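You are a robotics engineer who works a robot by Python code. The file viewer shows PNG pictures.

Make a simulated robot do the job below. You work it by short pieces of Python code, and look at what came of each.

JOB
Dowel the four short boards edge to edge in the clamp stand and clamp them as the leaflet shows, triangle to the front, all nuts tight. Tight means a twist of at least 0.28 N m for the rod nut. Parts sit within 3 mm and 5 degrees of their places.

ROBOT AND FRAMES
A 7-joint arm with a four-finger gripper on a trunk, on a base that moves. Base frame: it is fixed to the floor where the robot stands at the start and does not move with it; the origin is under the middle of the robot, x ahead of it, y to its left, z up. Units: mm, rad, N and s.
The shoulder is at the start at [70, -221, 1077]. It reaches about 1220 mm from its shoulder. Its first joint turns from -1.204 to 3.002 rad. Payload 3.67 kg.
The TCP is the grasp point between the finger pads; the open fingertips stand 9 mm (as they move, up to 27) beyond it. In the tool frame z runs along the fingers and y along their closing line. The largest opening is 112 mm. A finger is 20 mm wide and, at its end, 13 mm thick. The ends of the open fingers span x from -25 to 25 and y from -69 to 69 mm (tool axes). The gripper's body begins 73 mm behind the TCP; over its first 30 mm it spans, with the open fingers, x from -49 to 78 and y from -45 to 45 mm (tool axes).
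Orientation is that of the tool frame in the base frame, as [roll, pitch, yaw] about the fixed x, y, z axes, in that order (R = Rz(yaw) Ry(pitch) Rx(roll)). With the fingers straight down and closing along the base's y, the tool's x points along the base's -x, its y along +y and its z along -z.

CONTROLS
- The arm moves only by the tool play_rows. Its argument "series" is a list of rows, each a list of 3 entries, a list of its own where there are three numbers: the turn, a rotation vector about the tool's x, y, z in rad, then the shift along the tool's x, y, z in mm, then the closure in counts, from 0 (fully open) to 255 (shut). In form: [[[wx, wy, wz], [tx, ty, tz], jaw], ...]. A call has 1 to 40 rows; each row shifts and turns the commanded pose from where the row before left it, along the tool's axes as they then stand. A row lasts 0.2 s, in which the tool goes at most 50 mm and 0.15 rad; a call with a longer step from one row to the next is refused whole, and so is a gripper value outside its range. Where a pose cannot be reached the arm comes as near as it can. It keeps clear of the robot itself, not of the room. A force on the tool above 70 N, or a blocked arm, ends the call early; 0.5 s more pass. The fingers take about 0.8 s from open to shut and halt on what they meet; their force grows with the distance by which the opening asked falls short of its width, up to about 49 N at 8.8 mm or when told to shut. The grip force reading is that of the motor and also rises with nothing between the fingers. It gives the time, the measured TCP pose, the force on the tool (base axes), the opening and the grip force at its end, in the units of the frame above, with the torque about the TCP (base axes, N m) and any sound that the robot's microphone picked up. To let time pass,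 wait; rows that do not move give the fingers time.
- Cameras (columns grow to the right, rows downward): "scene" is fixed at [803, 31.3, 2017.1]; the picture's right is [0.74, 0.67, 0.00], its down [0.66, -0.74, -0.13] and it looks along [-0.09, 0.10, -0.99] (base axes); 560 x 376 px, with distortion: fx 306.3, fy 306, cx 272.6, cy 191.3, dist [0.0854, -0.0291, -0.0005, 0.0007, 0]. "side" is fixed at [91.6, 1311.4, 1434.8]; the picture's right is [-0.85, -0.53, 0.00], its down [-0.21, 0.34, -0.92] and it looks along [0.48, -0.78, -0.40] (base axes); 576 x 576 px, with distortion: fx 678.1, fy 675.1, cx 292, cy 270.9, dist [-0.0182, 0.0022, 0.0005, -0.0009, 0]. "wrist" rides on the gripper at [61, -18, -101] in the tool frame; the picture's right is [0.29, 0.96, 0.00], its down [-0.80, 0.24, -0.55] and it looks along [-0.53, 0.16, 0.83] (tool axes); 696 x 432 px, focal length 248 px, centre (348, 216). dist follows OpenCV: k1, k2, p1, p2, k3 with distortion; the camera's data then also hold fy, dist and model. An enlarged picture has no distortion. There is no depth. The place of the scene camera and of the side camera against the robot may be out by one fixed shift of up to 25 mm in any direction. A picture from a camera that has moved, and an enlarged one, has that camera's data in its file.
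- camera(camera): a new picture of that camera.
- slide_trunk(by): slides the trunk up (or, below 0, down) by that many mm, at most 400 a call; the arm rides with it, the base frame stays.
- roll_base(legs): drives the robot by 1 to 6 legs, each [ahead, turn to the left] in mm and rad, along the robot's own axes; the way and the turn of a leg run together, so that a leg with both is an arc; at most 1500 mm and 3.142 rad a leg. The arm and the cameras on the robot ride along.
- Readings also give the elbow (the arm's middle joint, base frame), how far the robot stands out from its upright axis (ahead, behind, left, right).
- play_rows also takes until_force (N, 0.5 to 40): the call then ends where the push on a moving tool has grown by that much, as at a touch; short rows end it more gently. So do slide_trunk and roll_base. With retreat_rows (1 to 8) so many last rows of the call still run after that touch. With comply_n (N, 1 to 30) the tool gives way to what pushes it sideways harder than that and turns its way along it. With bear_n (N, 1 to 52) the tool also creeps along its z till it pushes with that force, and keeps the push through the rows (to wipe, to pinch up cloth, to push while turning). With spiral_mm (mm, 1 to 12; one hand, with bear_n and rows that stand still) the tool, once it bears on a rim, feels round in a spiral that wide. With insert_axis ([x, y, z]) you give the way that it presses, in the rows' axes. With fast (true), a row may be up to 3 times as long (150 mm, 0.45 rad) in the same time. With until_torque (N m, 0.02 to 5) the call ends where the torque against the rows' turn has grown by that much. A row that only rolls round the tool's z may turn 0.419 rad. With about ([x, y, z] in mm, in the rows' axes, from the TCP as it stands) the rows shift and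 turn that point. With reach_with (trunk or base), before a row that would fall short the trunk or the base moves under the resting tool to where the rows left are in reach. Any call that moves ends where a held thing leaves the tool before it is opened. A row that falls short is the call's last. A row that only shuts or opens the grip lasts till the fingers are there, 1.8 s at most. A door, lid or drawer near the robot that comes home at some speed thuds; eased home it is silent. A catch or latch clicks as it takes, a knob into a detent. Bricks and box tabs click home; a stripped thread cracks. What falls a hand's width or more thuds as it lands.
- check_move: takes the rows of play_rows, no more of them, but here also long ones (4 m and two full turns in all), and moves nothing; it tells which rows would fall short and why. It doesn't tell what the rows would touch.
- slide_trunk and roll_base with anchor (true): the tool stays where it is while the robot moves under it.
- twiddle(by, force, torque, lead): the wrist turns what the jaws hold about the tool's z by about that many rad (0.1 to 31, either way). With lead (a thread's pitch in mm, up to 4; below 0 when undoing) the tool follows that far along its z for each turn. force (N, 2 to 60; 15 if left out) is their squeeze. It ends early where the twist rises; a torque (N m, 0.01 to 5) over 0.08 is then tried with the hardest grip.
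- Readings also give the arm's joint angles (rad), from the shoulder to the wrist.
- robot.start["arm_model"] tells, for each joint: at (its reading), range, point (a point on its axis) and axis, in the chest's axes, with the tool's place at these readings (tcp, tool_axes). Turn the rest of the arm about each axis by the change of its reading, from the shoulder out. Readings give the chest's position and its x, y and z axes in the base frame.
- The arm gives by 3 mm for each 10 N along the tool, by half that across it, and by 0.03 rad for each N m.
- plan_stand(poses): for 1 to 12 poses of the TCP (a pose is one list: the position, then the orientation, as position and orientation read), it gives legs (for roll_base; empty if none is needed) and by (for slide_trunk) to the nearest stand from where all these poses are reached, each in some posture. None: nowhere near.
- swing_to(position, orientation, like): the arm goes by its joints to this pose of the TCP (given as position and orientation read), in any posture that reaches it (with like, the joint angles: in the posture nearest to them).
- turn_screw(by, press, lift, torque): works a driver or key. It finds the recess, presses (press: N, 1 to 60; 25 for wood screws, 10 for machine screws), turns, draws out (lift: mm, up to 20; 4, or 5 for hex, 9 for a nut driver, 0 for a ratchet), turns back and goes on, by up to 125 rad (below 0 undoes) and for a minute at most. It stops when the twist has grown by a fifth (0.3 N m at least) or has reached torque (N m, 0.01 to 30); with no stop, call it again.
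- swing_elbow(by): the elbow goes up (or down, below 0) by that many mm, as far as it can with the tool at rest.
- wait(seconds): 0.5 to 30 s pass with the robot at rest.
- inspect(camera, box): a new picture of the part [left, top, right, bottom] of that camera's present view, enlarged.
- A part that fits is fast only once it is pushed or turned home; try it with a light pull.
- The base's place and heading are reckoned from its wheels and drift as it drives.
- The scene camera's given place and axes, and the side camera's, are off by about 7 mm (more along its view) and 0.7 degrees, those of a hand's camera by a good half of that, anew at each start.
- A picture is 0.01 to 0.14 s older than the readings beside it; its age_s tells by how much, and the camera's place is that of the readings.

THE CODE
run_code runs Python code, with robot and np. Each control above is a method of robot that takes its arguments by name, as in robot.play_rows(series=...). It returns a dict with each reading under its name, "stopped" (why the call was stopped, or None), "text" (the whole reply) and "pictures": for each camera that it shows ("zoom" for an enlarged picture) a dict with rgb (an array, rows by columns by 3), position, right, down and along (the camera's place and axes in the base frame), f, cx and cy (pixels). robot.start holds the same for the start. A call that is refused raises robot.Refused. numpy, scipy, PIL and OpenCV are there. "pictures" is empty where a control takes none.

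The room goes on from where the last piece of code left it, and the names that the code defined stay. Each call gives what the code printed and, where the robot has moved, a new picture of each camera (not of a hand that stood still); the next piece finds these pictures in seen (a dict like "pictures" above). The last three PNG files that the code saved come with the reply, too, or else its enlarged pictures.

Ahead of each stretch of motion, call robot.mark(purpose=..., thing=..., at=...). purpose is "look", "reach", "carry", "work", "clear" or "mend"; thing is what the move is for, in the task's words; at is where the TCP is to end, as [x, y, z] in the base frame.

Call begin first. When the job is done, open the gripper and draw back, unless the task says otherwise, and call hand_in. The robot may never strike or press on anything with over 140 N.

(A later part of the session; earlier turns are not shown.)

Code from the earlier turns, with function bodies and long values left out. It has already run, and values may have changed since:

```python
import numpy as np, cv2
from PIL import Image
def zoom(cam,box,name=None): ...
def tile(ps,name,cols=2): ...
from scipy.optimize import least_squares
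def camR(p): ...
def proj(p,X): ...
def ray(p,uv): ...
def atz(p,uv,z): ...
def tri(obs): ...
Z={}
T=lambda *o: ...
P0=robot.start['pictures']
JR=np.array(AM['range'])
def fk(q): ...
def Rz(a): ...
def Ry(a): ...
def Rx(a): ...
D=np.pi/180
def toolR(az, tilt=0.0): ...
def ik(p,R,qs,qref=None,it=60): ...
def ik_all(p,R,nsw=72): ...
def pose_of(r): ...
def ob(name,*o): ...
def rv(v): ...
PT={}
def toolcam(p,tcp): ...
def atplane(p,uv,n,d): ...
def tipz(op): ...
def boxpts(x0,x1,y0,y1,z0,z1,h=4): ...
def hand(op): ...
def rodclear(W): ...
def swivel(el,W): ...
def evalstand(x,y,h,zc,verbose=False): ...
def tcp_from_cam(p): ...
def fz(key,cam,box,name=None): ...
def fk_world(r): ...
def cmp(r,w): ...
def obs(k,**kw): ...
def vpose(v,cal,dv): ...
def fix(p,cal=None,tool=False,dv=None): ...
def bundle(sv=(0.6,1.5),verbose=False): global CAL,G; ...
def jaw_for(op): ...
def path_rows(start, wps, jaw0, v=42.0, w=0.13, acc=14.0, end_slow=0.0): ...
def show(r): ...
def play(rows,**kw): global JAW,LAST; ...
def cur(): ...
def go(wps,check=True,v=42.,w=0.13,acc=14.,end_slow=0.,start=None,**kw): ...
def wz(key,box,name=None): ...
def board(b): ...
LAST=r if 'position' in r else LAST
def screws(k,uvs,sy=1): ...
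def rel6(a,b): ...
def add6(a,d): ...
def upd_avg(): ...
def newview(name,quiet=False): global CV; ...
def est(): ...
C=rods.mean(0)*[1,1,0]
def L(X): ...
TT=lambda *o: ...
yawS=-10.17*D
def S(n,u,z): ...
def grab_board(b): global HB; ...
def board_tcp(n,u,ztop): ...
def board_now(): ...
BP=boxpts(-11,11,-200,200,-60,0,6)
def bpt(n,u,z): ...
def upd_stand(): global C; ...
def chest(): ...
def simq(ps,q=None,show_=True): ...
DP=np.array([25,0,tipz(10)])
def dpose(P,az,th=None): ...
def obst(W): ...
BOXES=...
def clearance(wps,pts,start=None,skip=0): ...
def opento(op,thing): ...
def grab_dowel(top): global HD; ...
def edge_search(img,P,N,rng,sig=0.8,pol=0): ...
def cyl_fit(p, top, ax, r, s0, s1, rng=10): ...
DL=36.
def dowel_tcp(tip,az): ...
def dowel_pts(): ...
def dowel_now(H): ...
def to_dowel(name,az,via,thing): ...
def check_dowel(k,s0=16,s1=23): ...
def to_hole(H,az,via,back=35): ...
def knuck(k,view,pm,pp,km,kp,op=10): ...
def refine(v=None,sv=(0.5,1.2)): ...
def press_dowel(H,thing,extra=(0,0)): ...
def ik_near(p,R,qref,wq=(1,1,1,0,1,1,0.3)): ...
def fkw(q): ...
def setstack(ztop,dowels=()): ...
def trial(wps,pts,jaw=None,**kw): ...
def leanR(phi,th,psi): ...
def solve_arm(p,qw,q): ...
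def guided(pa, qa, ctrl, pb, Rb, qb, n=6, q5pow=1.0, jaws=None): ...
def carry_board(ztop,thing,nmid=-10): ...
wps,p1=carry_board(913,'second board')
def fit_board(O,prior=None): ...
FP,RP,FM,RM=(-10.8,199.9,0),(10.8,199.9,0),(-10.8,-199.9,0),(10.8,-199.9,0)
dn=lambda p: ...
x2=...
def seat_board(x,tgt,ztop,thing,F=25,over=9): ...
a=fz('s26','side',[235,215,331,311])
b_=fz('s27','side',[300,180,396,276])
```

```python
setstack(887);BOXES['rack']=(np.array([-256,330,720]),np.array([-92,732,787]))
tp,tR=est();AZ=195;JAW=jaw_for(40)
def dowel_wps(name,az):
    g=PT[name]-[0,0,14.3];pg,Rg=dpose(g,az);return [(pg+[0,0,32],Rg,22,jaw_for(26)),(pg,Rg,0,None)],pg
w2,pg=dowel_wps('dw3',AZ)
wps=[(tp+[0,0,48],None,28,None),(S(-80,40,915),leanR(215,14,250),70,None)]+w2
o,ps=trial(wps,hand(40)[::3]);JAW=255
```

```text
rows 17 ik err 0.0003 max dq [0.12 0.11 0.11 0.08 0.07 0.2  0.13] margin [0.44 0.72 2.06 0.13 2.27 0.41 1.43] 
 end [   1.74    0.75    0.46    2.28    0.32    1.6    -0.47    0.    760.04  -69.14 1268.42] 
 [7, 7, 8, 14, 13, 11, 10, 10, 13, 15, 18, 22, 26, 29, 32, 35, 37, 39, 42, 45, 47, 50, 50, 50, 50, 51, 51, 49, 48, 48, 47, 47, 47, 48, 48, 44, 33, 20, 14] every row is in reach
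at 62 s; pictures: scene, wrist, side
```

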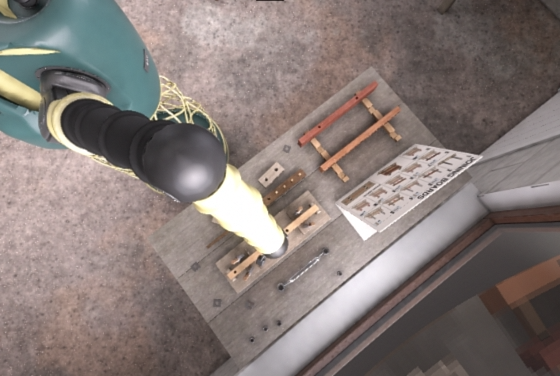

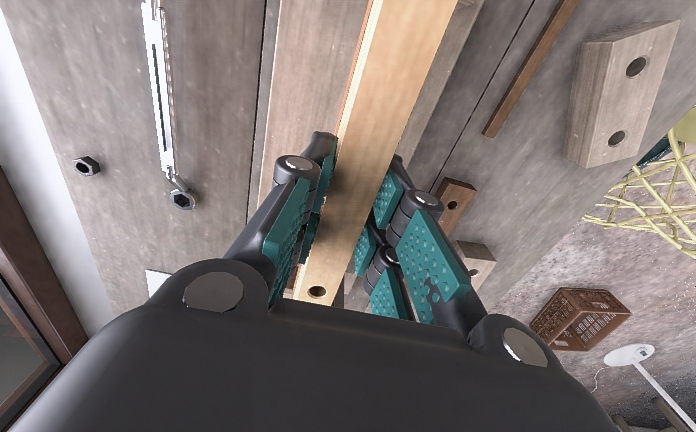

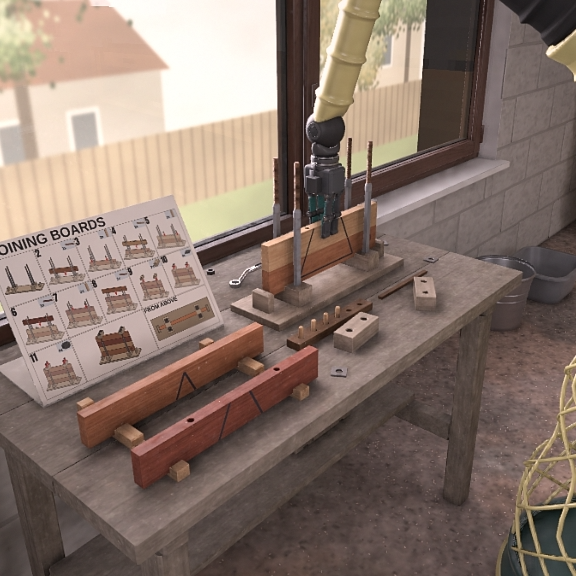

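```python
def armclear(o):
    cp,A=chest();best=1e9
    for q in o[:,:7]:
        pts=fk(q)[2]@A.T+cp;s=np.linspace(0,1,12)[:,None];W=np.vstack([pts[3]*(1-s)+pts[5]*s,pts[1]*(1-s)+pts[3]*s]);rad=np.r_[np.linspace(85,60,12),np.full(12,85)]
        for w,r_ in zip(W,rad): best=min(best,obst(L(w)[None])-r_)
    return best
def trial(wps,pts,jaw=None,**kw):
    rows,ps=path_rows(est(),wps,JAW,**kw);o=simq(ps,show_=False);cl=clearance(wps,pts,est());ac=armclear(o)
    print('rows',len(rows),'ik err',o[:,7].max().round(4),'max dq',np.abs(np.diff(o[:,:7],axis=0)).max().round(2),'margin',np.minimum(o[:,:7]-JR[:,0],JR[:,1]-o[:,:7]).min(0),'arm clear',round(ac),'\n end',o[-1],'\n',cl.astype(int).tolist())
    global OKT;OKT=o[:,7].max()<0.01 and ac>25
    return o,cl
opento(42,'second board (pale)')
newview('v22',True);tp,tR=est()
wps=[(tp+[0,0,55],None,28,None),(S(-80,40,920),leanR(215,14,250),70,None)]+w2
o,cl=trial(wps,hand(42)[::3]);assert OKT and cl.min()>6
robot.mark(purpose='reach',thing='third dowel',at=pg.tolist())
go(wps,start=est(),v=38)
def at_dowel(name,v):
    newview(v);tp,tR=est();print('grip pt in tool',tR.T@(PT[name]-[0,0,14.3]-tp),DP)
    a=wz(v+'z',[300,95,416,185]);pt=tR.T@(PT[name]-tp);ax=tR.T@[0,0,-1.]
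    o=cyl_fit(fix(a,tool=True),pt,ax,5,4,21,rng=12);y=pt[1]+o[0]*o[3][1];print('fit',np.array(o[:3]),o[3],'dowel y in tool',y,'top px',proj(fix(a),PT[name]));return a,y
a,ydow=at_dowel('dw3','v23')
b_=fz('c20','scene',[190,240,283,302]);tile([a,b_],'a.png')
```

```text
t 63.2 pos [823.3, 2.5, 883.5] ori [3.138, 0.011, -1.748] F [0.29, 0.34, -0.68] M [-0.03, 0.02, 0.02] op 41.6 0.0 q [2.354, 0.365, -0.482, 1.997, 0.382, -0.319, -1.573] stop: None
  > joints allow a turn about the tool's z of: [5.236, -2.793]
rows 18 ik err 0.001 max dq 0.19 margin [0.43 0.71 2.05 0.12 2.26 0.41 1.43] arm clear 78 
 end [   1.74    0.75    0.45    2.28    0.32    1.6    -0.46    0.    760.38  -67.15 1269.38] 
 [9, 9, 11, 20, 21, 19, 17, 16, 16, 18, 20, 22, 25, 27, 30, 33, 35, 37, 39, 42, 45, 47, 50, 50, 50, 51, 51, 52, 50, 49, 48, 48, 48, 48, 48, 48, 44, 33, 20, 14]
t 67.1 pos [697.1, 153.3, 780.6] ori [-3.131, 0.966, -3.047] F [-0.2, 0.2, -0.1] M [0.01, 0.04, 0.0] op 26.0 0.0 q [1.744, 0.724, 0.433, 2.274, 0.326, 1.599, -0.442] stop: None
  > joints allow a turn about the tool's z of: [4.189, -3.665]
  rows 17 err [-0.36 -0.74 -1.17] [-5.48 -6.58  1.6 ]
v23 cam-tcp [ 1.73  0.39  2.03  0.13 -0.11  0.35] fk-tcp [ 1.67  1.54 -0.44 -0.8   1.65 -0.56] 
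  est [696.84 153.92 779.36] [-179.4    55.32 -174.57]
grip pt in tool [22.81  0.25 25.11] [25.   0.  26.1]
fit [-0.37  0.    4.92] [-0.07 -0.99  0.12] dowel y in tool 0.5305460201629661 top px [[319.95 381.18]]
at 67 s; pictures: scene, wrist, side, a.png
```

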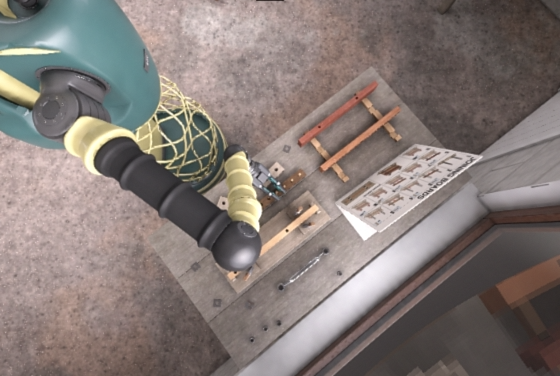

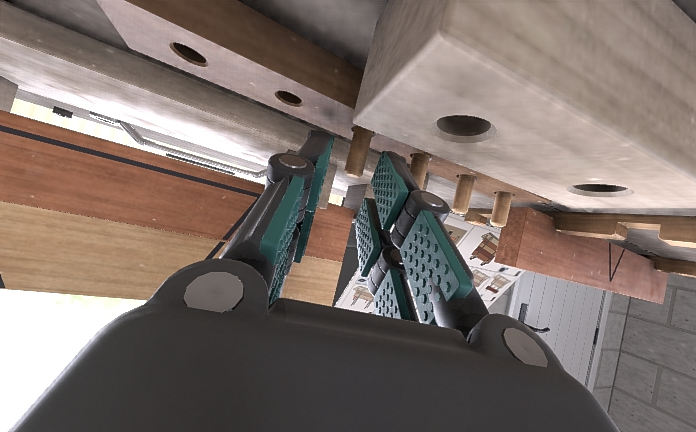

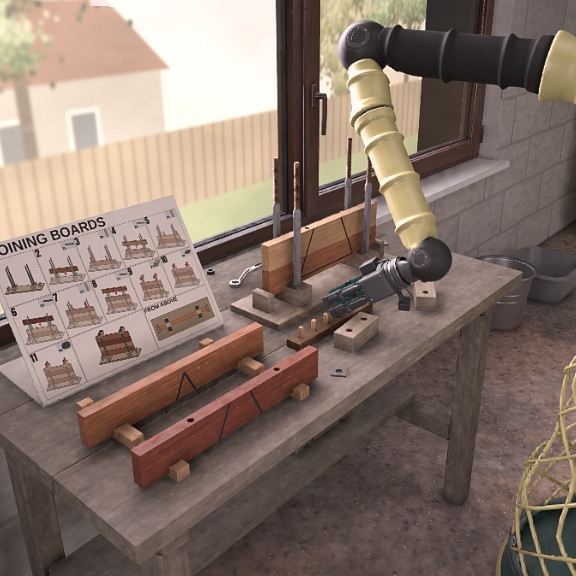

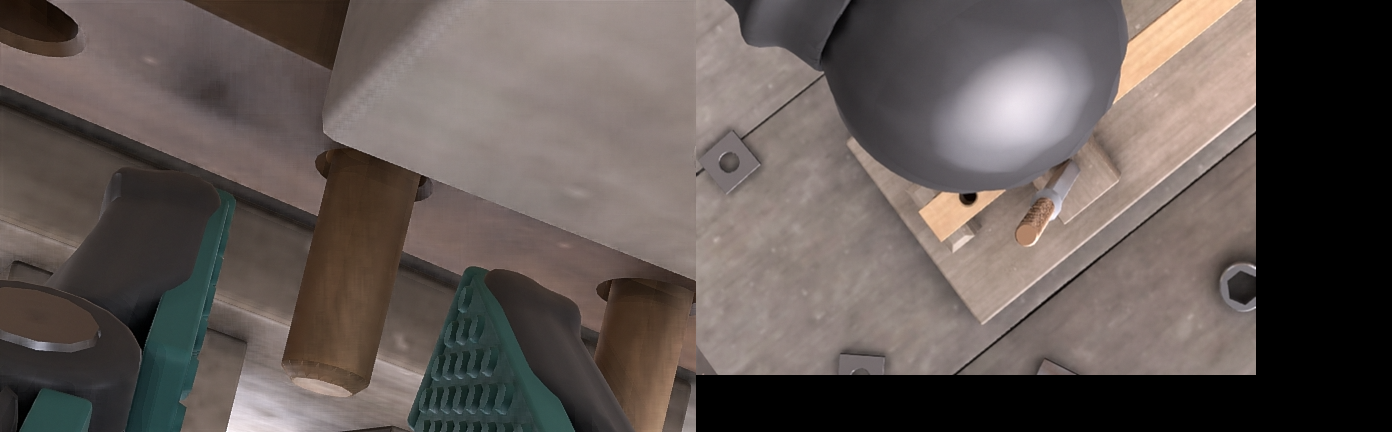

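```python
tp,tR=est();d=tR.T@[0,0,2.7]+[0,0.5,0]
play([[[0,0,0],[float(x) for x in d],jaw_for(17)],[[0,0,0],[0,0,0],255]])
newview('v24')
a=wz('w33',[300,95,416,185]);b_=fz('s28','side',[300,250,396,346]);c_=wz('w34',[410,90,526,162]);d_=wz('w35',[440,160,556,232]);tile([a,b_,c_,d_],'a.png')
print(proj(fix(a),PT['dw3']),proj(fix(c_),PT['cA2']),proj(fix(d_),[PT['dw1'],PT['dw0']]))
```

```text
t 68.1 pos [696.3, 155.0, 782.1] ori [-3.133, 0.964, -3.047] F [-0.5, 0.4, 0.9] M [0.0, -0.03, 0.01] op 10.0 48.9 q [1.749, 0.724, 0.433, 2.276, 0.328, 1.597, -0.443] stop: None
  > joints allow a turn about the tool's z of: [4.189, -3.665]
v24 cam-tcp [ 0.54 -1.88  0.41  0.58 -0.47 -0.37] fk-tcp [ 0.65  0.73  0.03 -0.34  0.1   0.45] 
  est [696.23 154.61 781.69] [-179.51   55.24 -174.58]
[[317.29 359.65]] [[277.09 174.93]] [[ 99.42 285.53]
 [332.34 368.2 ]]
at 68 s; pictures: scene, wrist, side, a.png
```

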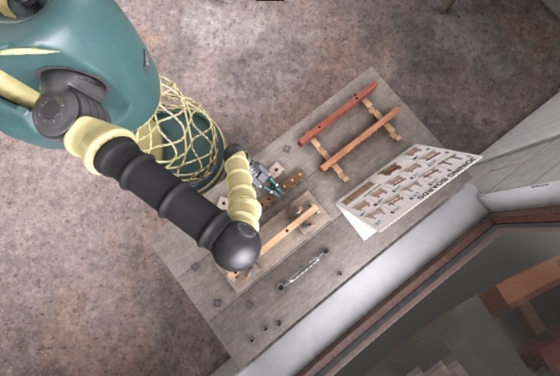

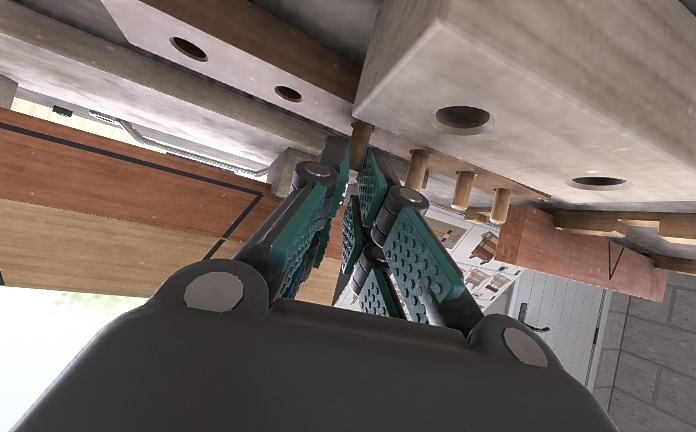

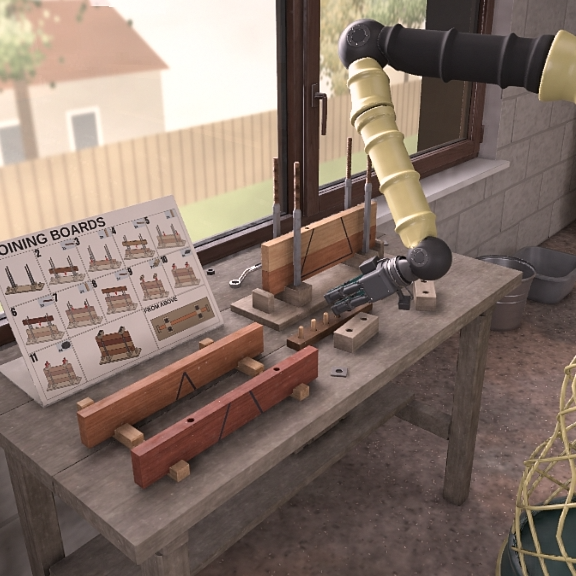

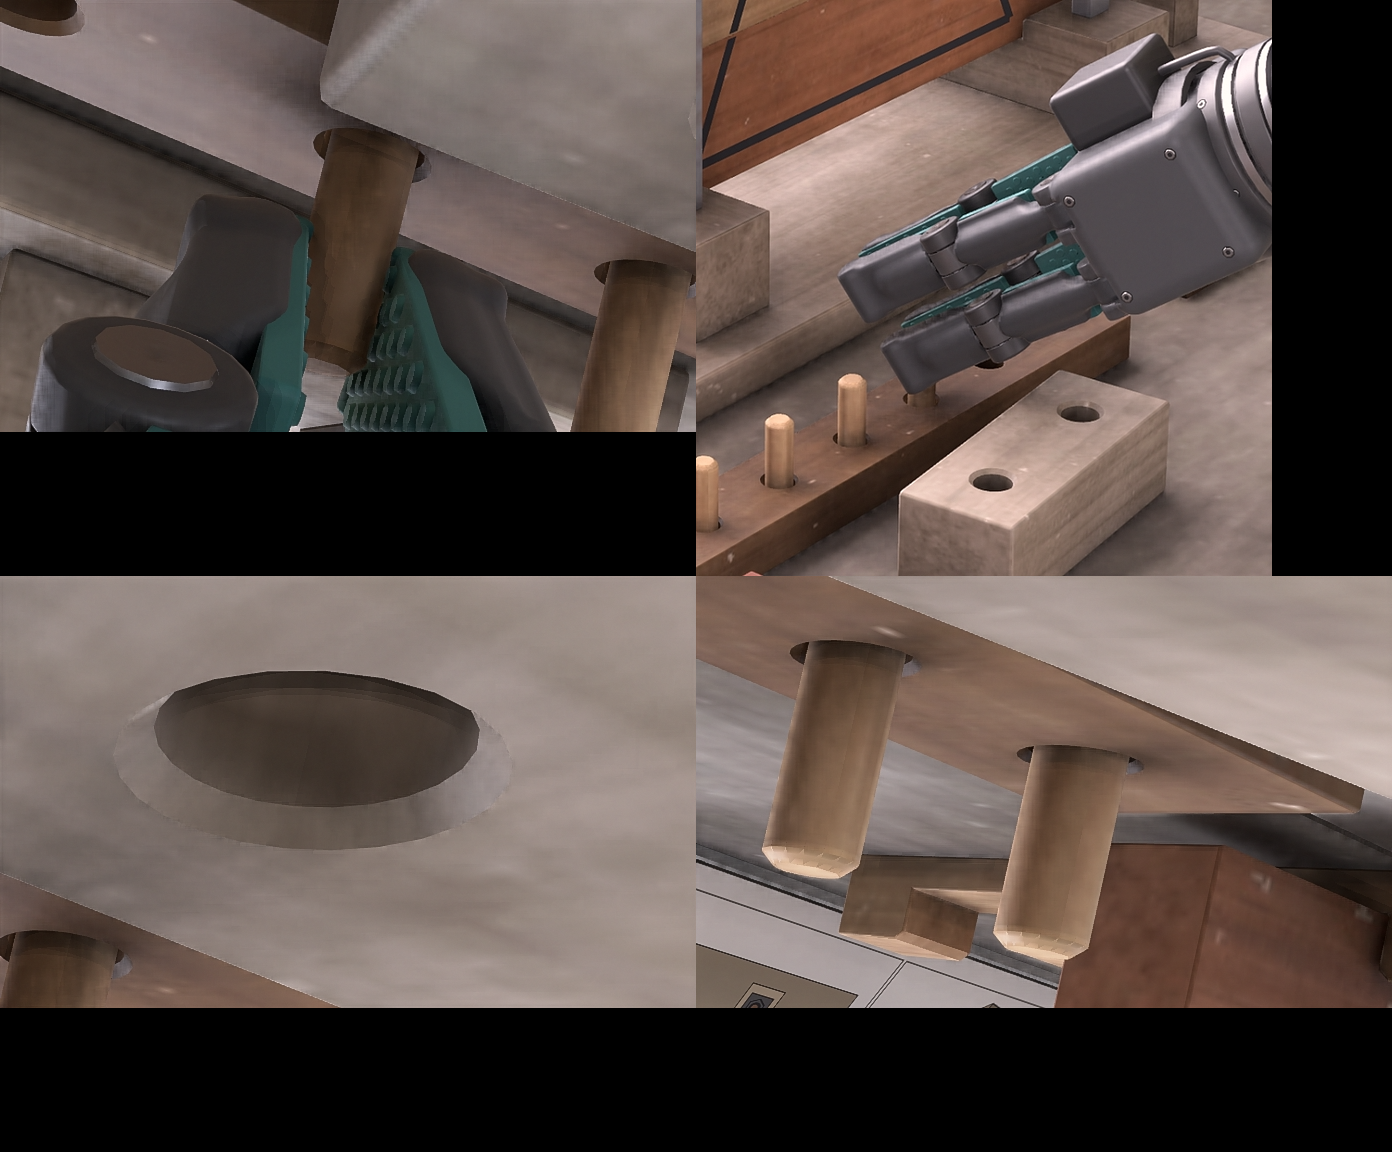

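```python
obs('w35',dw1=(111,293),dw0=(343,376));Z['w35']['sig']=2;obs('w34',cA2=(310,194));Z['w34']['sig']=5;screws('s28',[(474,154),(533,252),(374,201),(431,297)])
refine();grab_dowel(PT['dw3']);check_dowel('w33',16,22)
s29=fz('s29','side',[235,215,331,311]);
x=fit_board([('s26',(201,188),FP),('s26',(157,173),RP),('s26',(432,78.5),(0,60,0)),('s27',(462,133),FM),('s27',(43.5,289),(0,60,0)),('c20',(223,211),FM),('c20',(246,241),RM),('c20',(272,197.5),(0,-172.2,0))])
def holes(x,us,lv):
    for u,s in zip(us,'+-'): PT['H%d%s'%(lv,s)]=S(*x[:3])+Rz(yawS)@rv(x[3:]/1000)@[0,u,0];print(L(PT['H%d%s'%(lv,s)]))
holes(x,(60.05,-172.2),2)
H=PT['H2+']
def to_hole(H,az,via,back=25,lift=60):
    p1,R1=dowel_tcp(H+[0,0,8],az);b=Rz(yawS+az*D)@[1,0,0]
    wps=[(est()[0]+[0,0,lift],None,35)]+via+[(p1+b*back+[0,0,12],R1,25),(p1,R1,0)]
    o,cl=trial(wps,np.vstack([hand(10)[::2],dowel_pts()]))
    p2,_=dowel_tcp(H-[0,0,19],az);print('final rod clearance',rodclear((hand(18)@R1.T+p2-C)@Rz(yawS)))
    return wps,p2,cl
wps,p2,cl=to_hole(H,AZ,[(dowel_tcp(S(-75,60,905),AZ)[0],None,60)])
assert OKT and cl.min()>6
robot.mark(purpose='carry',thing='third dowel into the second board',at=p2.tolist())
go(wps,start=est(),v=35)
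def over_hole(v,H):
    newview(v);dowel_now(H);a=wz(v+'z',[305,70,421,185]);uv=proj(P0['side'],H+[0,0,40])[0]
    uv=proj(fix(dict(P0['side'],cam='side')),H+[0,0,45])[0];b=fz(v+'s','side',[uv[0]-48,uv[1]-48,uv[0]+48,uv[1]+48]);b['view']=v
    uv=proj(fix(dict(P0['scene'],cam='scene')),est()[0]-est()[1][:,2]*30)[0];c=fz(v+'c','scene',[uv[0]-46,uv[1]-31,uv[0]+47,uv[1]+31]);c['view']=v
    tile([a,b],'a.png');Image.fromarray(c['rgb']).save('b.png');print('hole px',proj(fix(a),H),proj(fix(b),H)+[696,0])
over_hole('v25',H)
```

```text
dv [-0.23 -1.86 -0.27 -0.34 -0.06  0.21] res [-0.3 -0.7  0.1 -0.2 -0.5  0.4  0.4  0.4 -0.9 -0.3 -0.5  0.2  0.1 -0.3]
dowel top in tool [12.18  0.   18.93] tilt 55.24273666557352
dowel lateral, lean, radius [ 0.01 -0.    4.94] top px [[321.25 364.25]]
fit (n,u,z) [ -0.23   0.4  886.88] rot [ 1.44 -0.04  0.97] rms 0.87
[ -0.29  60.45 886.97]
[  -0.06 -171.8   886.64]
rows 11 ik err 0.0007 max dq 0.16 margin [0.44 1.13 2.14 0.04 2.5  0.41 2.11] arm clear 102 
 end [   2.51    1.1     0.02    2.35    0.35    1.27   -0.89    0.    685.45 -309.24 1402.65] 
 [13, 27, 42, 52, 60, 58, 58, 59, 54, 50, 45, 42, 40, 40, 39, 39, 36, 25, 16, 11, 8]
final rod clearance 31.707720786951654
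t 70.8 pos [827.5, 60.8, 950.3] ori [-3.14, 0.957, -3.056] F [-0.7, 0.1, 0.0] M [0.01, 0.02, 0.0] op 10.0 48.8 q [2.506, 1.101, 0.03, 2.346, 0.363, 1.264, -0.895] stop: None
  > joints allow a turn about the tool's z of: [4.189, -4.014]
  rows 11 err [ 1.31  1.47 -1.47] [-1.52  7.06 -0.01]
v25 cam-tcp [-1.31 -0.29 -0.64  0.34 -2.52  0.93] fk-tcp [-1.68 -0.31 -1.07  1.47 -2.45 -0.82] 
  est [827.62  60.61 951.44] [-179.88   54.93 -175.1 ]
tip - hole (n,u,z) [0.91 1.36 7.63] axis [  -5.     -2.61 -999.98]
hole px [[375.36  75.75]] [[984.52 402.42]]
at 71 s; pictures: scene, wrist, side, a.png, b.png
```

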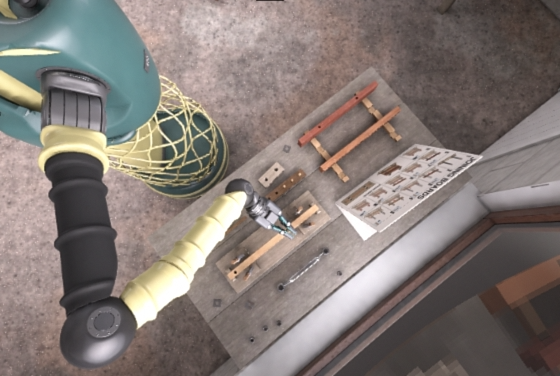

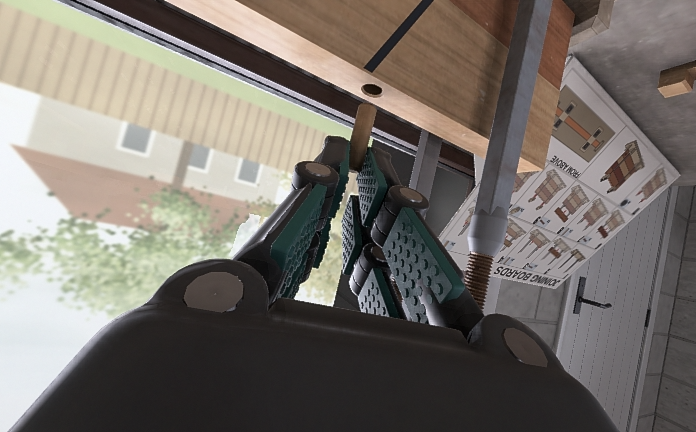

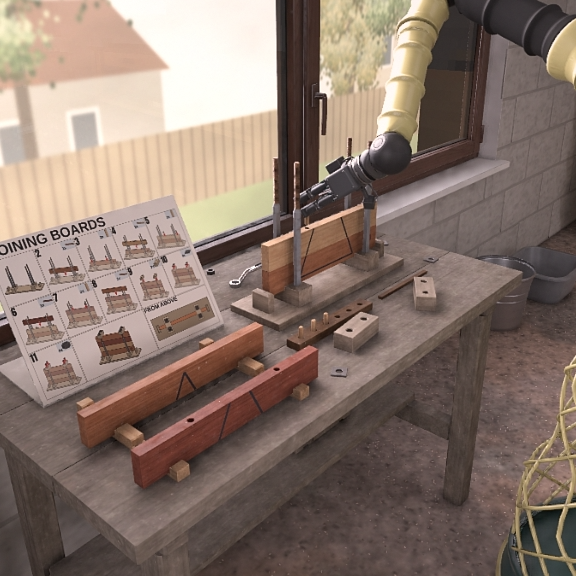

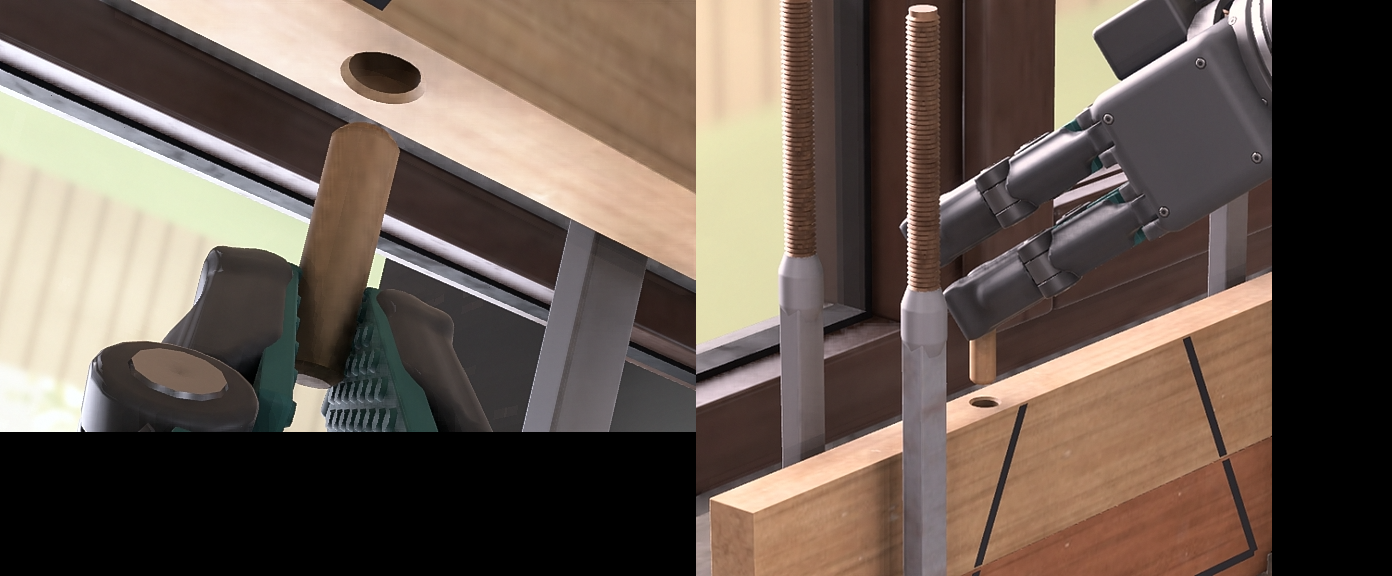

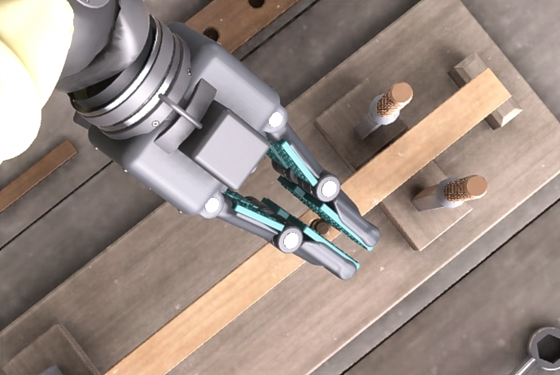

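```python
def rel_offset(v,H,uvw,uvs=None,ss=(25,33)):
    tp,tR=est();top=tp+tR@HD[0];ax=tR@HD[1];e0=dowel_now(H);A=[np.eye(2)/0.7];b=[e0[:2]/0.7]
    for k,uv,sg,rng,s in((v+'z',uvw,0.12,8,(18,32)),(v+'s',uvs,0.25,4,ss)):
        if uv is None: continue
        p=fix(Z[k]);o=cyl_fit(p,top,ax,5,*s,rng=rng);sd=o[3];d=ray(p,uv);Hh=p['position']+d*np.linalg.norm(H-p['position'])
        tip=top+DL*ax;off=(tip-Hh)@sd+o[0];print(k,'lateral',round(off,2),'radius',round(o[2],2),'fit',round(o[0],2),'lean',round(o[1],3))
        A.append((Rz(-yawS)@sd)[None,:2]/sg);b.append([off/sg])
    e=np.linalg.lstsq(np.vstack(A),np.concatenate(b),rcond=None)[0];print('offset',e);return e-e0[:2]
obs('v25z',H2P=(381,78.5));Z['v25z']['sig']=1.5;screws('v25s',[(505,63),(561,158),(412,119),(468,212)]);knuck('v25c','v25',(211,205),(276,119),(289,240),(328,186))
refine();de=rel_offset('v25',H,(381,78.5),(288.5,402))
press_dowel(H,'third dowel: press it into the second board',-de)
newview('v26');dowel_now(H)
a=wz('w36',[305,95,421,185],'a.png')
```

```text
dv [-0.18 -1.13  0.23  0.71  0.75 -0.36] res [ 0.7 -0.3 -0.2  0.6  0.2 -0.   1.3  0.2  0.7 -0.   1.2 -0.5 -0.2 -0.8  2.2 -0.6  1.5  1.8]
tip - hole (n,u,z) [0.88 0.24 7.85] axis [  -5.86   -2.05 -999.98]
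v25z lateral -0.03 radius 4.96 fit 0.01 lean -0.004
v25s lateral -0.62 radius 5.04 fit 0.15 lean -0.036
offset [0.62 0.29]
tip - hole (n,u,z) [0.88 0.24 7.85] axis [  -5.86   -2.05 -999.98]
t 73.1 pos [826.9, 61.2, 926.0] ori [-3.138, 0.971, -3.057] F [0.1, -2.0, 5.4] M [-0.03, -0.06, -0.02] op 10.0 49.0 q [2.405, 1.093, 0.066, 2.327, 0.307, 1.283, -0.84] stop: stopped in row 8: the force on the tool changed by as much as was asked; the commanded pose now lies on the row's line, as far along as the tool got
  > joints allow a turn about the tool's z of: [4.189, -4.014]
  > stopped in row 8: the force on the tool changed by as much as was asked; the commanded pose now lies on the row's line, as far along as the tool got
  rows 8 err [0.12 1.9  7.18] [ -0.48 -13.11  -1.77]
v26 cam-tcp [ 0.58  0.4  -0.02 -1.68  1.07 -1.5 ] fk-tcp [ 0.45 -0.79 -0.32 -0.95  0.92 -0.44] 
  est [826.62  61.04 925.78] [-179.79   55.6  -175.09]
tip - hole (n,u,z) [  0.5    1.73 -17.93] axis [   6.5    -0.41 -999.98]
at 73 s; pictures: scene, wrist, side, a.png
```

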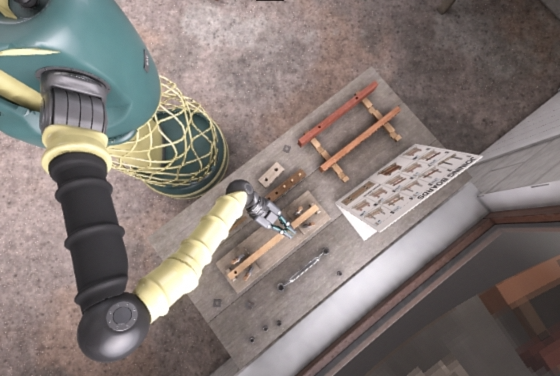

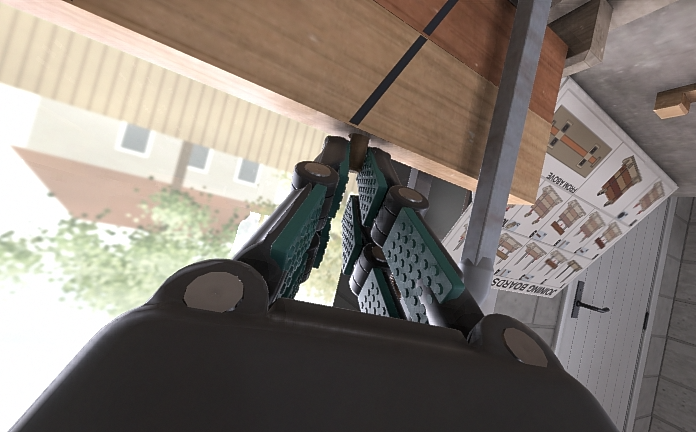

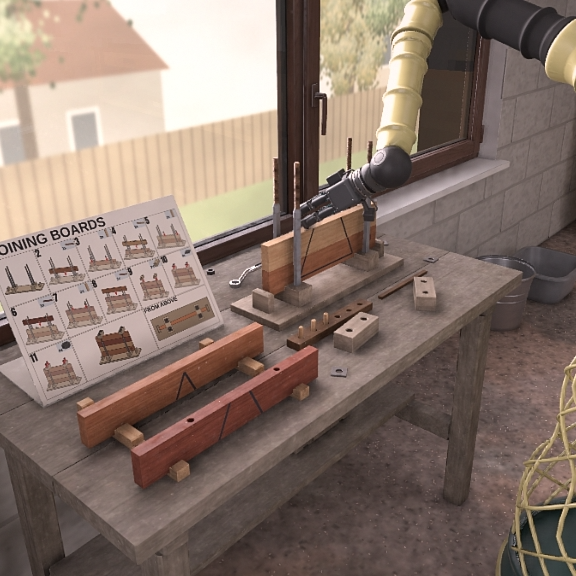

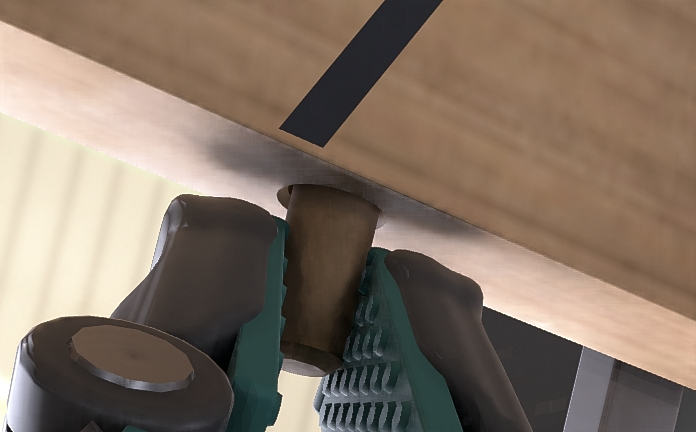

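```python
opento(20,'third dowel')
newview('v27',True);tp,tR=est();b=Rz(yawS+AZ*D)@[1,0,0]
w2,pg=dowel_wps('dw2',AZ)
wps=[(tp+b*6+[0,0,22],None,14,None),(dpose(S(-75,95,905),AZ)[0],None,45,None)]+w2
o,cl=trial(wps,hand(24)[::3]);assert OKT and cl.min()>2
# look ahead
H=PT['H2-'];p1,R1=dowel_tcp(H+[0,0,8],232);bb=Rz(yawS+232*D)@[1,0,0]
w3=[(pg+[0,0,50],None,35),(dowel_tcp(S(-75,-60,880),200)[0],dowel_tcp(H,200)[1],80),(dowel_tcp(S(-55,-215,905),228)[0],dowel_tcp(H,228)[1],40),(p1+bb*20+[0,0,10],R1,20),(p1,R1,0)]
rows,ps=path_rows((pg,w2[-1][1]),w3,255);o2=simq(ps,o[-1,:7]);print(clearance(w3,np.vstack([hand(10)[::2],dowel_pts()]),(pg,w2[-1][1])),armclear(o2))
```

```text
t 74.6 pos [827.4, 60.7, 925.9] ori [3.14, 0.967, -3.059] F [0.09, 0.16, 0.54] M [0.03, 0.02, -0.02] op 19.6 0.0 q [2.409, 1.094, 0.065, 2.327, 0.309, 1.278, -0.841] stop: None
  > joints allow a turn about the tool's z of: [4.189, -4.014]
rows 11 ik err 0.0008 max dq 0.13 margin [0.51 1.08 2.08 0.1  2.45 0.43 2.15] arm clear 93 
 end [   1.74    0.68    0.49    2.22    0.39    1.57   -0.47    0.    757.48  -32.44 1273.77] 
 [11, 22, 21, 14, 6, 6, 13, 20, 27, 30, 34, 39, 44, 50, 53, 52, 47, 34, 21, 15]
[[   1.76    0.69    0.49    2.24    0.4     1.57   -0.47    0.    757.37  -35.66 1279.75]
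 [   1.87    0.75    0.45    2.32    0.4     1.57   -0.52    0.    755.51  -75.35 1318.72]
 [   2.03    0.91    0.28    2.43    0.27    1.53   -0.6     0.    744.36 -171.56 1348.41]
 [   2.33    1.09   -0.01    2.51    0.13    1.44   -0.72    0.01  705.62 -288.38 1372.05]
 [   2.75    1.04   -0.53    2.51   -0.06    1.24   -0.67    0.11  649.59 -337.63 1449.71]
 [   2.92    0.88   -0.94    2.51   -0.5     1.03   -0.45    0.06  598.68 -333.68 1529.75]
 [   2.97    0.8    -1.23    2.43   -1.1     0.94   -0.14    0.    568.23 -329.81 1565.92]
 [   2.88    0.78   -1.15    2.31   -1.23    0.92    0.      0.    587.94 -302.62 1564.02]
 [   2.81    0.78   -1.09    2.29   -1.2     0.94    0.02    0.    605.58 -283.12 1556.62]]
[   2.81    0.78   -1.09    2.29   -1.2     0.94    0.02    0.    605.58 -283.12 1556.62]
[14. 28. 42. 53. 57. 54. 52. 51. 50. 51. 52. 54. 57. 61. 59. 58. 57. 57. 57. 57. 52. 41. 29. 17.  5. -5. -1.  6. 13. 22. 32. 37. 27. 19. 15. 10.  8.] 110.98459443586823
at 75 s; pictures: scene, wrist, side
```

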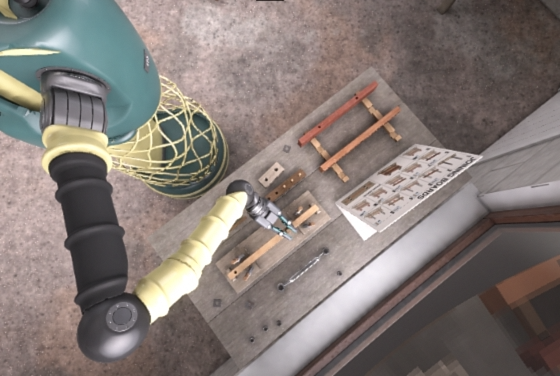

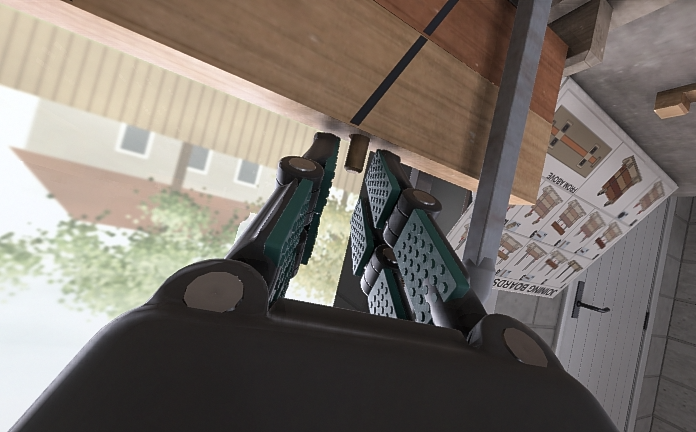

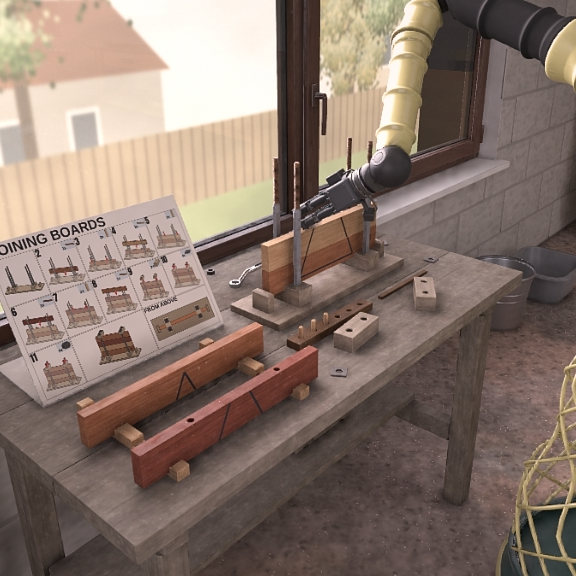

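```python
wps=[(tp+b*6+[0,0,22],None,14,None),(dpose(S(-85,70,905),AZ)[0],None,50,None)]+w2
o,cl=trial(wps,hand(24)[::3]);assert OKT and cl.min()>9
robot.mark(purpose='reach',thing='fourth dowel',at=pg.tolist())
go(wps,start=est(),v=35)
a,ydow=at_dowel('dw2','v28');Image.fromarray(a['rgb']).save('a.png')
```

```text
rows 11 ik err 0.0008 max dq 0.14 margin [0.5  1.09 2.07 0.06 2.46 0.43 2.15] arm clear 93 
 end [   1.74    0.69    0.5     2.22    0.39    1.58   -0.48    0.    758.04  -35.74 1271.49] 
 [11, 22, 24, 26, 23, 25, 29, 33, 37, 40, 43, 45, 48, 51, 55, 55, 53, 47, 34, 21, 15]
t 77.5 pos [704.5, 191.1, 782.6] ori [3.14, 0.952, -3.06] F [-0.4, -0.7, -0.5] M [0.01, 0.01, 0.01] op 25.3 0.1 q [1.745, 0.681, 0.489, 2.224, 0.396, 1.566, -0.464] stop: None
  > joints allow a turn about the tool's z of: [4.712, -3.491]
  rows 12 err [-0.13 -1.46  0.88] [ 0.26  7.98 -1.41]
v28 cam-tcp [ 0.76  0.78  0.18  1.7  -1.12 -0.91] fk-tcp [ 1.23  1.12 -1.59  0.16 -0.99 -0.29] 
  est [703.68 191.67 782.33] [ 179.98   54.59 -175.29]
grip pt in tool [24.72  0.81 27.47] [25.   0.  26.1]
fit [0.06 0.   4.93] [-0.08 -0.99  0.12] dowel y in tool 0.75998934049941 top px [[330.76 358.03]]
at 77 s; pictures: scene, wrist, side, a.png
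```

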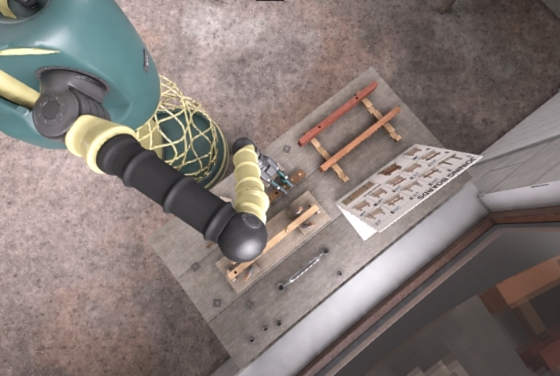

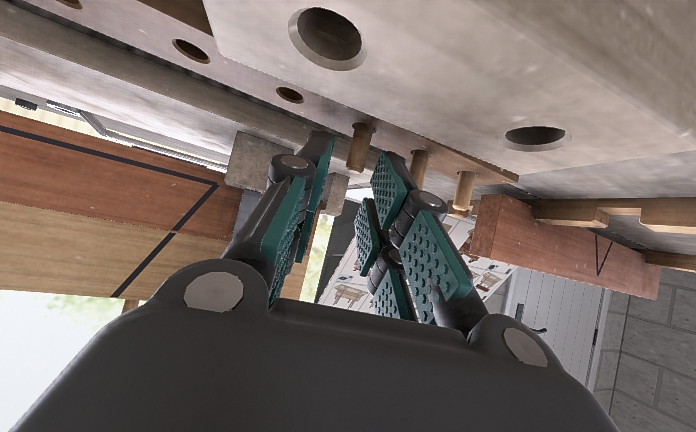

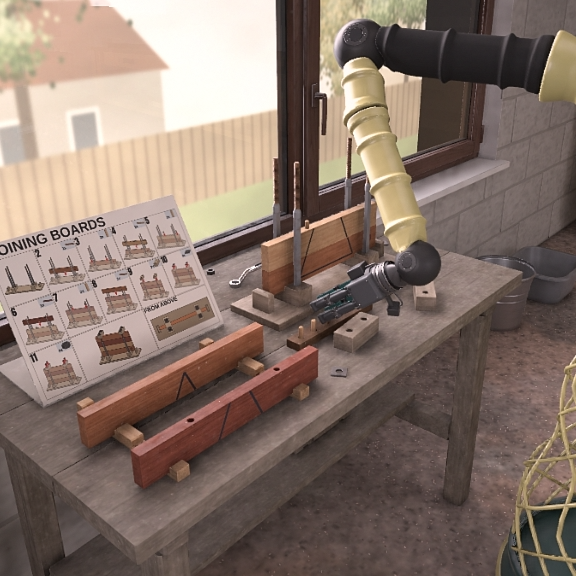

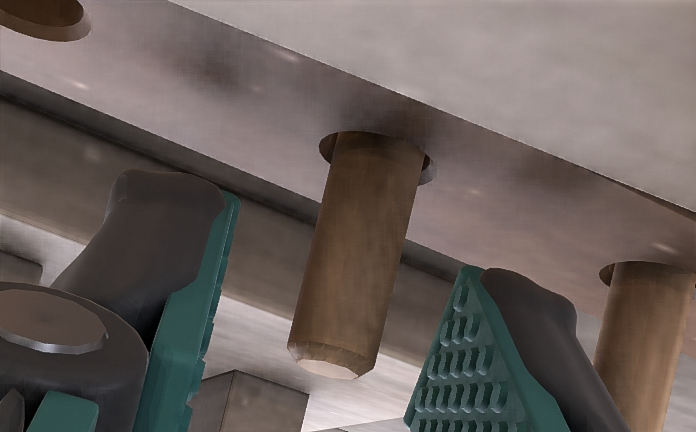

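```python
tp,tR=est();d=tR.T@(-b*0.9)+[0,0.6,0]
play([[[0,0,0],[float(x) for x in d],jaw_for(17)],[[0,0,0],[0,0,0],255]])
newview('v29')
a=wz('w37',[300,95,416,185]);b_=fz('s30','side',[295,250,391,346]);tile([a,b_],'a.png')
print(proj(fix(a),PT['dw2']))
tp,tR=est();sv=LAST['chest position'];LAST['chest position']=[sv[0],sv[1],sv[2]+100]
H=PT['H2-'];p1,R1=dowel_tcp(H+[0,0,8],232);bb=Rz(yawS+232*D)@[1,0,0];setstack(887,(60,))
def dw(n,u,z,az,bl): 
    p,R=dowel_tcp(S(n,u,z),az);return (p,R,bl)
w3=[dw(-98,-90,850,198,90),dw(-62,-215,900,226,45),(p1+bb*20+[0,0,10],R1,20),(p1,R1,0)]
rows,ps=path_rows((tp+[0,0,100],tR),w3,255);o2=simq(ps);print(clearance(w3,np.vstack([hand(10)[::2],dowel_pts()]),(tp+[0,0,100],tR)),armclear(o2))
LAST['chest position']=sv
```

```text
t 78.1 pos [705.0, 192.7, 781.7] ori [-3.141, 0.952, -3.058] F [-0.1, 0.1, -0.4] M [-0.01, -0.01, 0.01] op 10.0 48.4 q [1.745, 0.681, 0.489, 2.22, 0.396, 1.562, -0.466] stop: None
  > joints allow a turn about the tool's z of: [4.712, -3.491]
v29 cam-tcp [ 1.52  1.44 -0.4  -1.44 -1.03 -0.14] fk-tcp [ 0.54  0.11 -0.77 -0.33 -0.7   0.36] 
  est [704.24 193.15 781.37] [ 179.99   54.58 -175.22]
[[317.3  361.82]]
[[   1.75    0.69    0.48    2.23    0.38    1.56   -0.46    0.    756.83  -38.05 1377.04]
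 [   1.79    0.78    0.38    2.3     0.28    1.56   -0.46    0.    759.25  -85.26 1384.94]
 [   1.87    0.9     0.21    2.38    0.11    1.55   -0.46    0.    754.02 -159.75 1397.61]
 [   2.02    1.04   -0.03    2.43   -0.08    1.5    -0.48    0.    734.76 -239.8  1416.94]
 [   2.28    1.04   -0.47    2.44   -0.37    1.37   -0.41    0.    709.62 -277.54 1471.94]
 [   2.38    0.93   -0.82    2.38   -0.79    1.29   -0.21    0.    698.03 -255.12 1528.02]
 [   2.4     0.86   -0.94    2.26   -1.08    1.24   -0.06    0.    693.96 -232.21 1553.63]
 [   2.38    0.85   -0.88    2.19   -1.09    1.18   -0.02    0.    696.43 -224.14 1553.39]]
[   2.38    0.85   -0.87    2.19   -1.08    1.17   -0.02    0.    697.27 -224.08 1551.65]
[75. 70. 68. 68. 69. 71. 71. 71. 70. 70. 69. 69. 69. 69. 68. 66. 58. 46. 34. 24. 17. 15. 17. 20. 24. 29. 36. 40. 38. 27. 19. 15. 10.  8.] 128.89562767222367
at 78 s; pictures: scene, wrist, side, a.png
```

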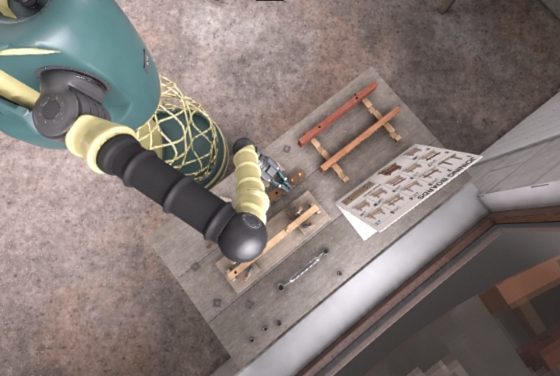

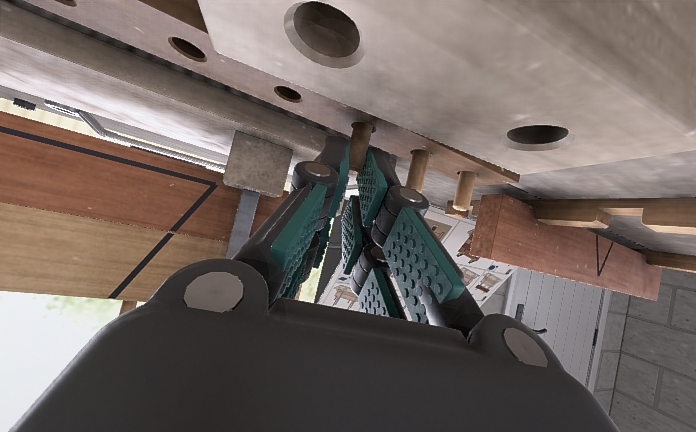

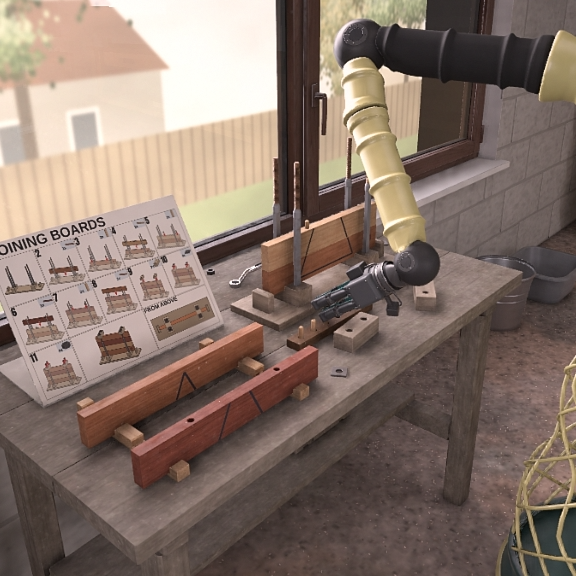

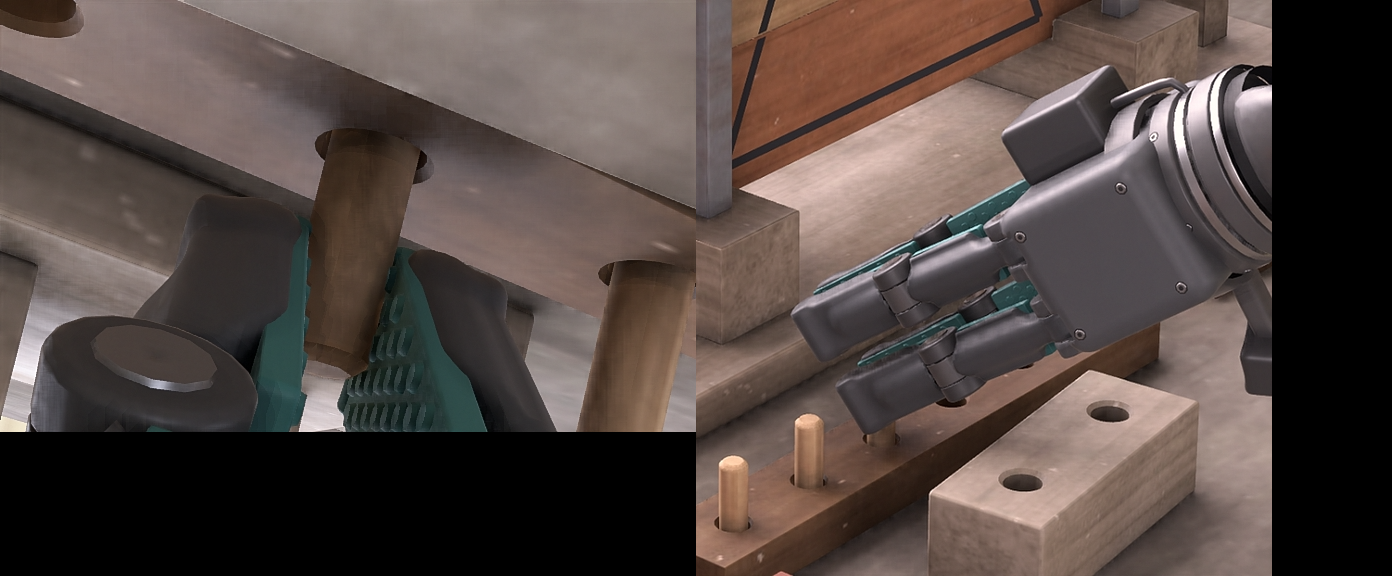

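```python
obs('w37',dw2=(324,369));Z['w37']['sig']=2;screws('s30',[(425,188),(486,287),(325,237),(384,334)])
refine();grab_dowel(PT['dw2']);check_dowel('w37',16,22)
AZ=232;p1,R1=dowel_tcp(H+[0,0,8],AZ);p2,_=dowel_tcp(H-[0,0,18],AZ)
robot.mark(purpose='carry',thing='fourth dowel into the second board',at=p2.tolist())
LAST=robot.slide_trunk(by=100);show(LAST);newview('v30',True)
wps=[dw(-100,-90,850,198,90),dw(-64,-215,900,226,45),(p1+bb*20+[0,0,10],R1,20),(p1,R1,0)]
o,cl=trial(wps,np.vstack([hand(10)[::2],dowel_pts()]));assert OKT and cl.min()>6
print('final',rodclear((hand(18)@R1.T+p2-C)@Rz(yawS)))
go(wps,start=est(),v=35)
over_hole('v31',H)
```

```text
dv [ 0.22 -0.72 -0.23  0.15  0.68  0.1 ] res [-0.2 -1.3  0.3  0.3 -0.5  0.7 -0.3 -0.4  0.6  0.1]
dowel top in tool [12.57  0.   17.82] tilt 54.5403980589037
dowel lateral, lean, radius [ 0.04 -0.    4.95] top px [[322.49 365.16]]
t 79.8 pos [705.3, 193.5, 880.7] ori [-3.141, 0.952, -3.058] F [-0.3, -0.1, 0.2] M [-0.01, -0.02, -0.05] op 10.0 48.7 q [1.744, 0.682, 0.492, 2.22, 0.396, 1.564, -0.468] stop: None
rows 16 ik err 0.0009 max dq 0.23 margin [0.55 1.09 1.62 0.07 1.77 0.44 2.51] arm clear 128 
 end [   2.4     0.86   -0.87    2.19   -1.08    1.15   -0.03    0.    696.94 -227.29 1554.61] 
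 [74, 69, 67, 67, 68, 70, 71, 71, 70, 70, 70, 70, 70, 70, 68, 66, 58, 46, 34, 25, 17, 15, 18, 21, 25, 30, 36, 39, 37, 27, 19, 15, 10, 8]
final 14.486766430179504
t 83.7 pos [787.0, -172.4, 952.1] ori [-3.135, 0.958, -2.412] F [-0.2, -0.4, -0.6] M [0.0, 0.0, -0.04] op 10.0 48.9 q [2.34, 0.819, -0.864, 2.197, -1.065, 1.204, 0.0] stop: None
  > joints allow a turn about the tool's z of: [3.142, -3.665]
  rows 17 err [-1.6   1.    0.89] [ 1.22 -7.08 -5.86]
v31 cam-tcp [ 1.63 -2.4   0.73 -1.21 -1.07  0.76] fk-tcp [ 0.72 -1.62 -1.49 -0.47  1.44 -0.57] 
  est [ 787.4  -173.84  951.61] [-179.66   54.88 -138.2 ]
tip - hole (n,u,z) [-0.71 -0.52  8.45] axis [   6.39    2.57 -999.98]
hole px [[379.4   79.39]] [[983.47 395.95]]
at 84 s; pictures: scene, wrist, side, a.png, b.png
```

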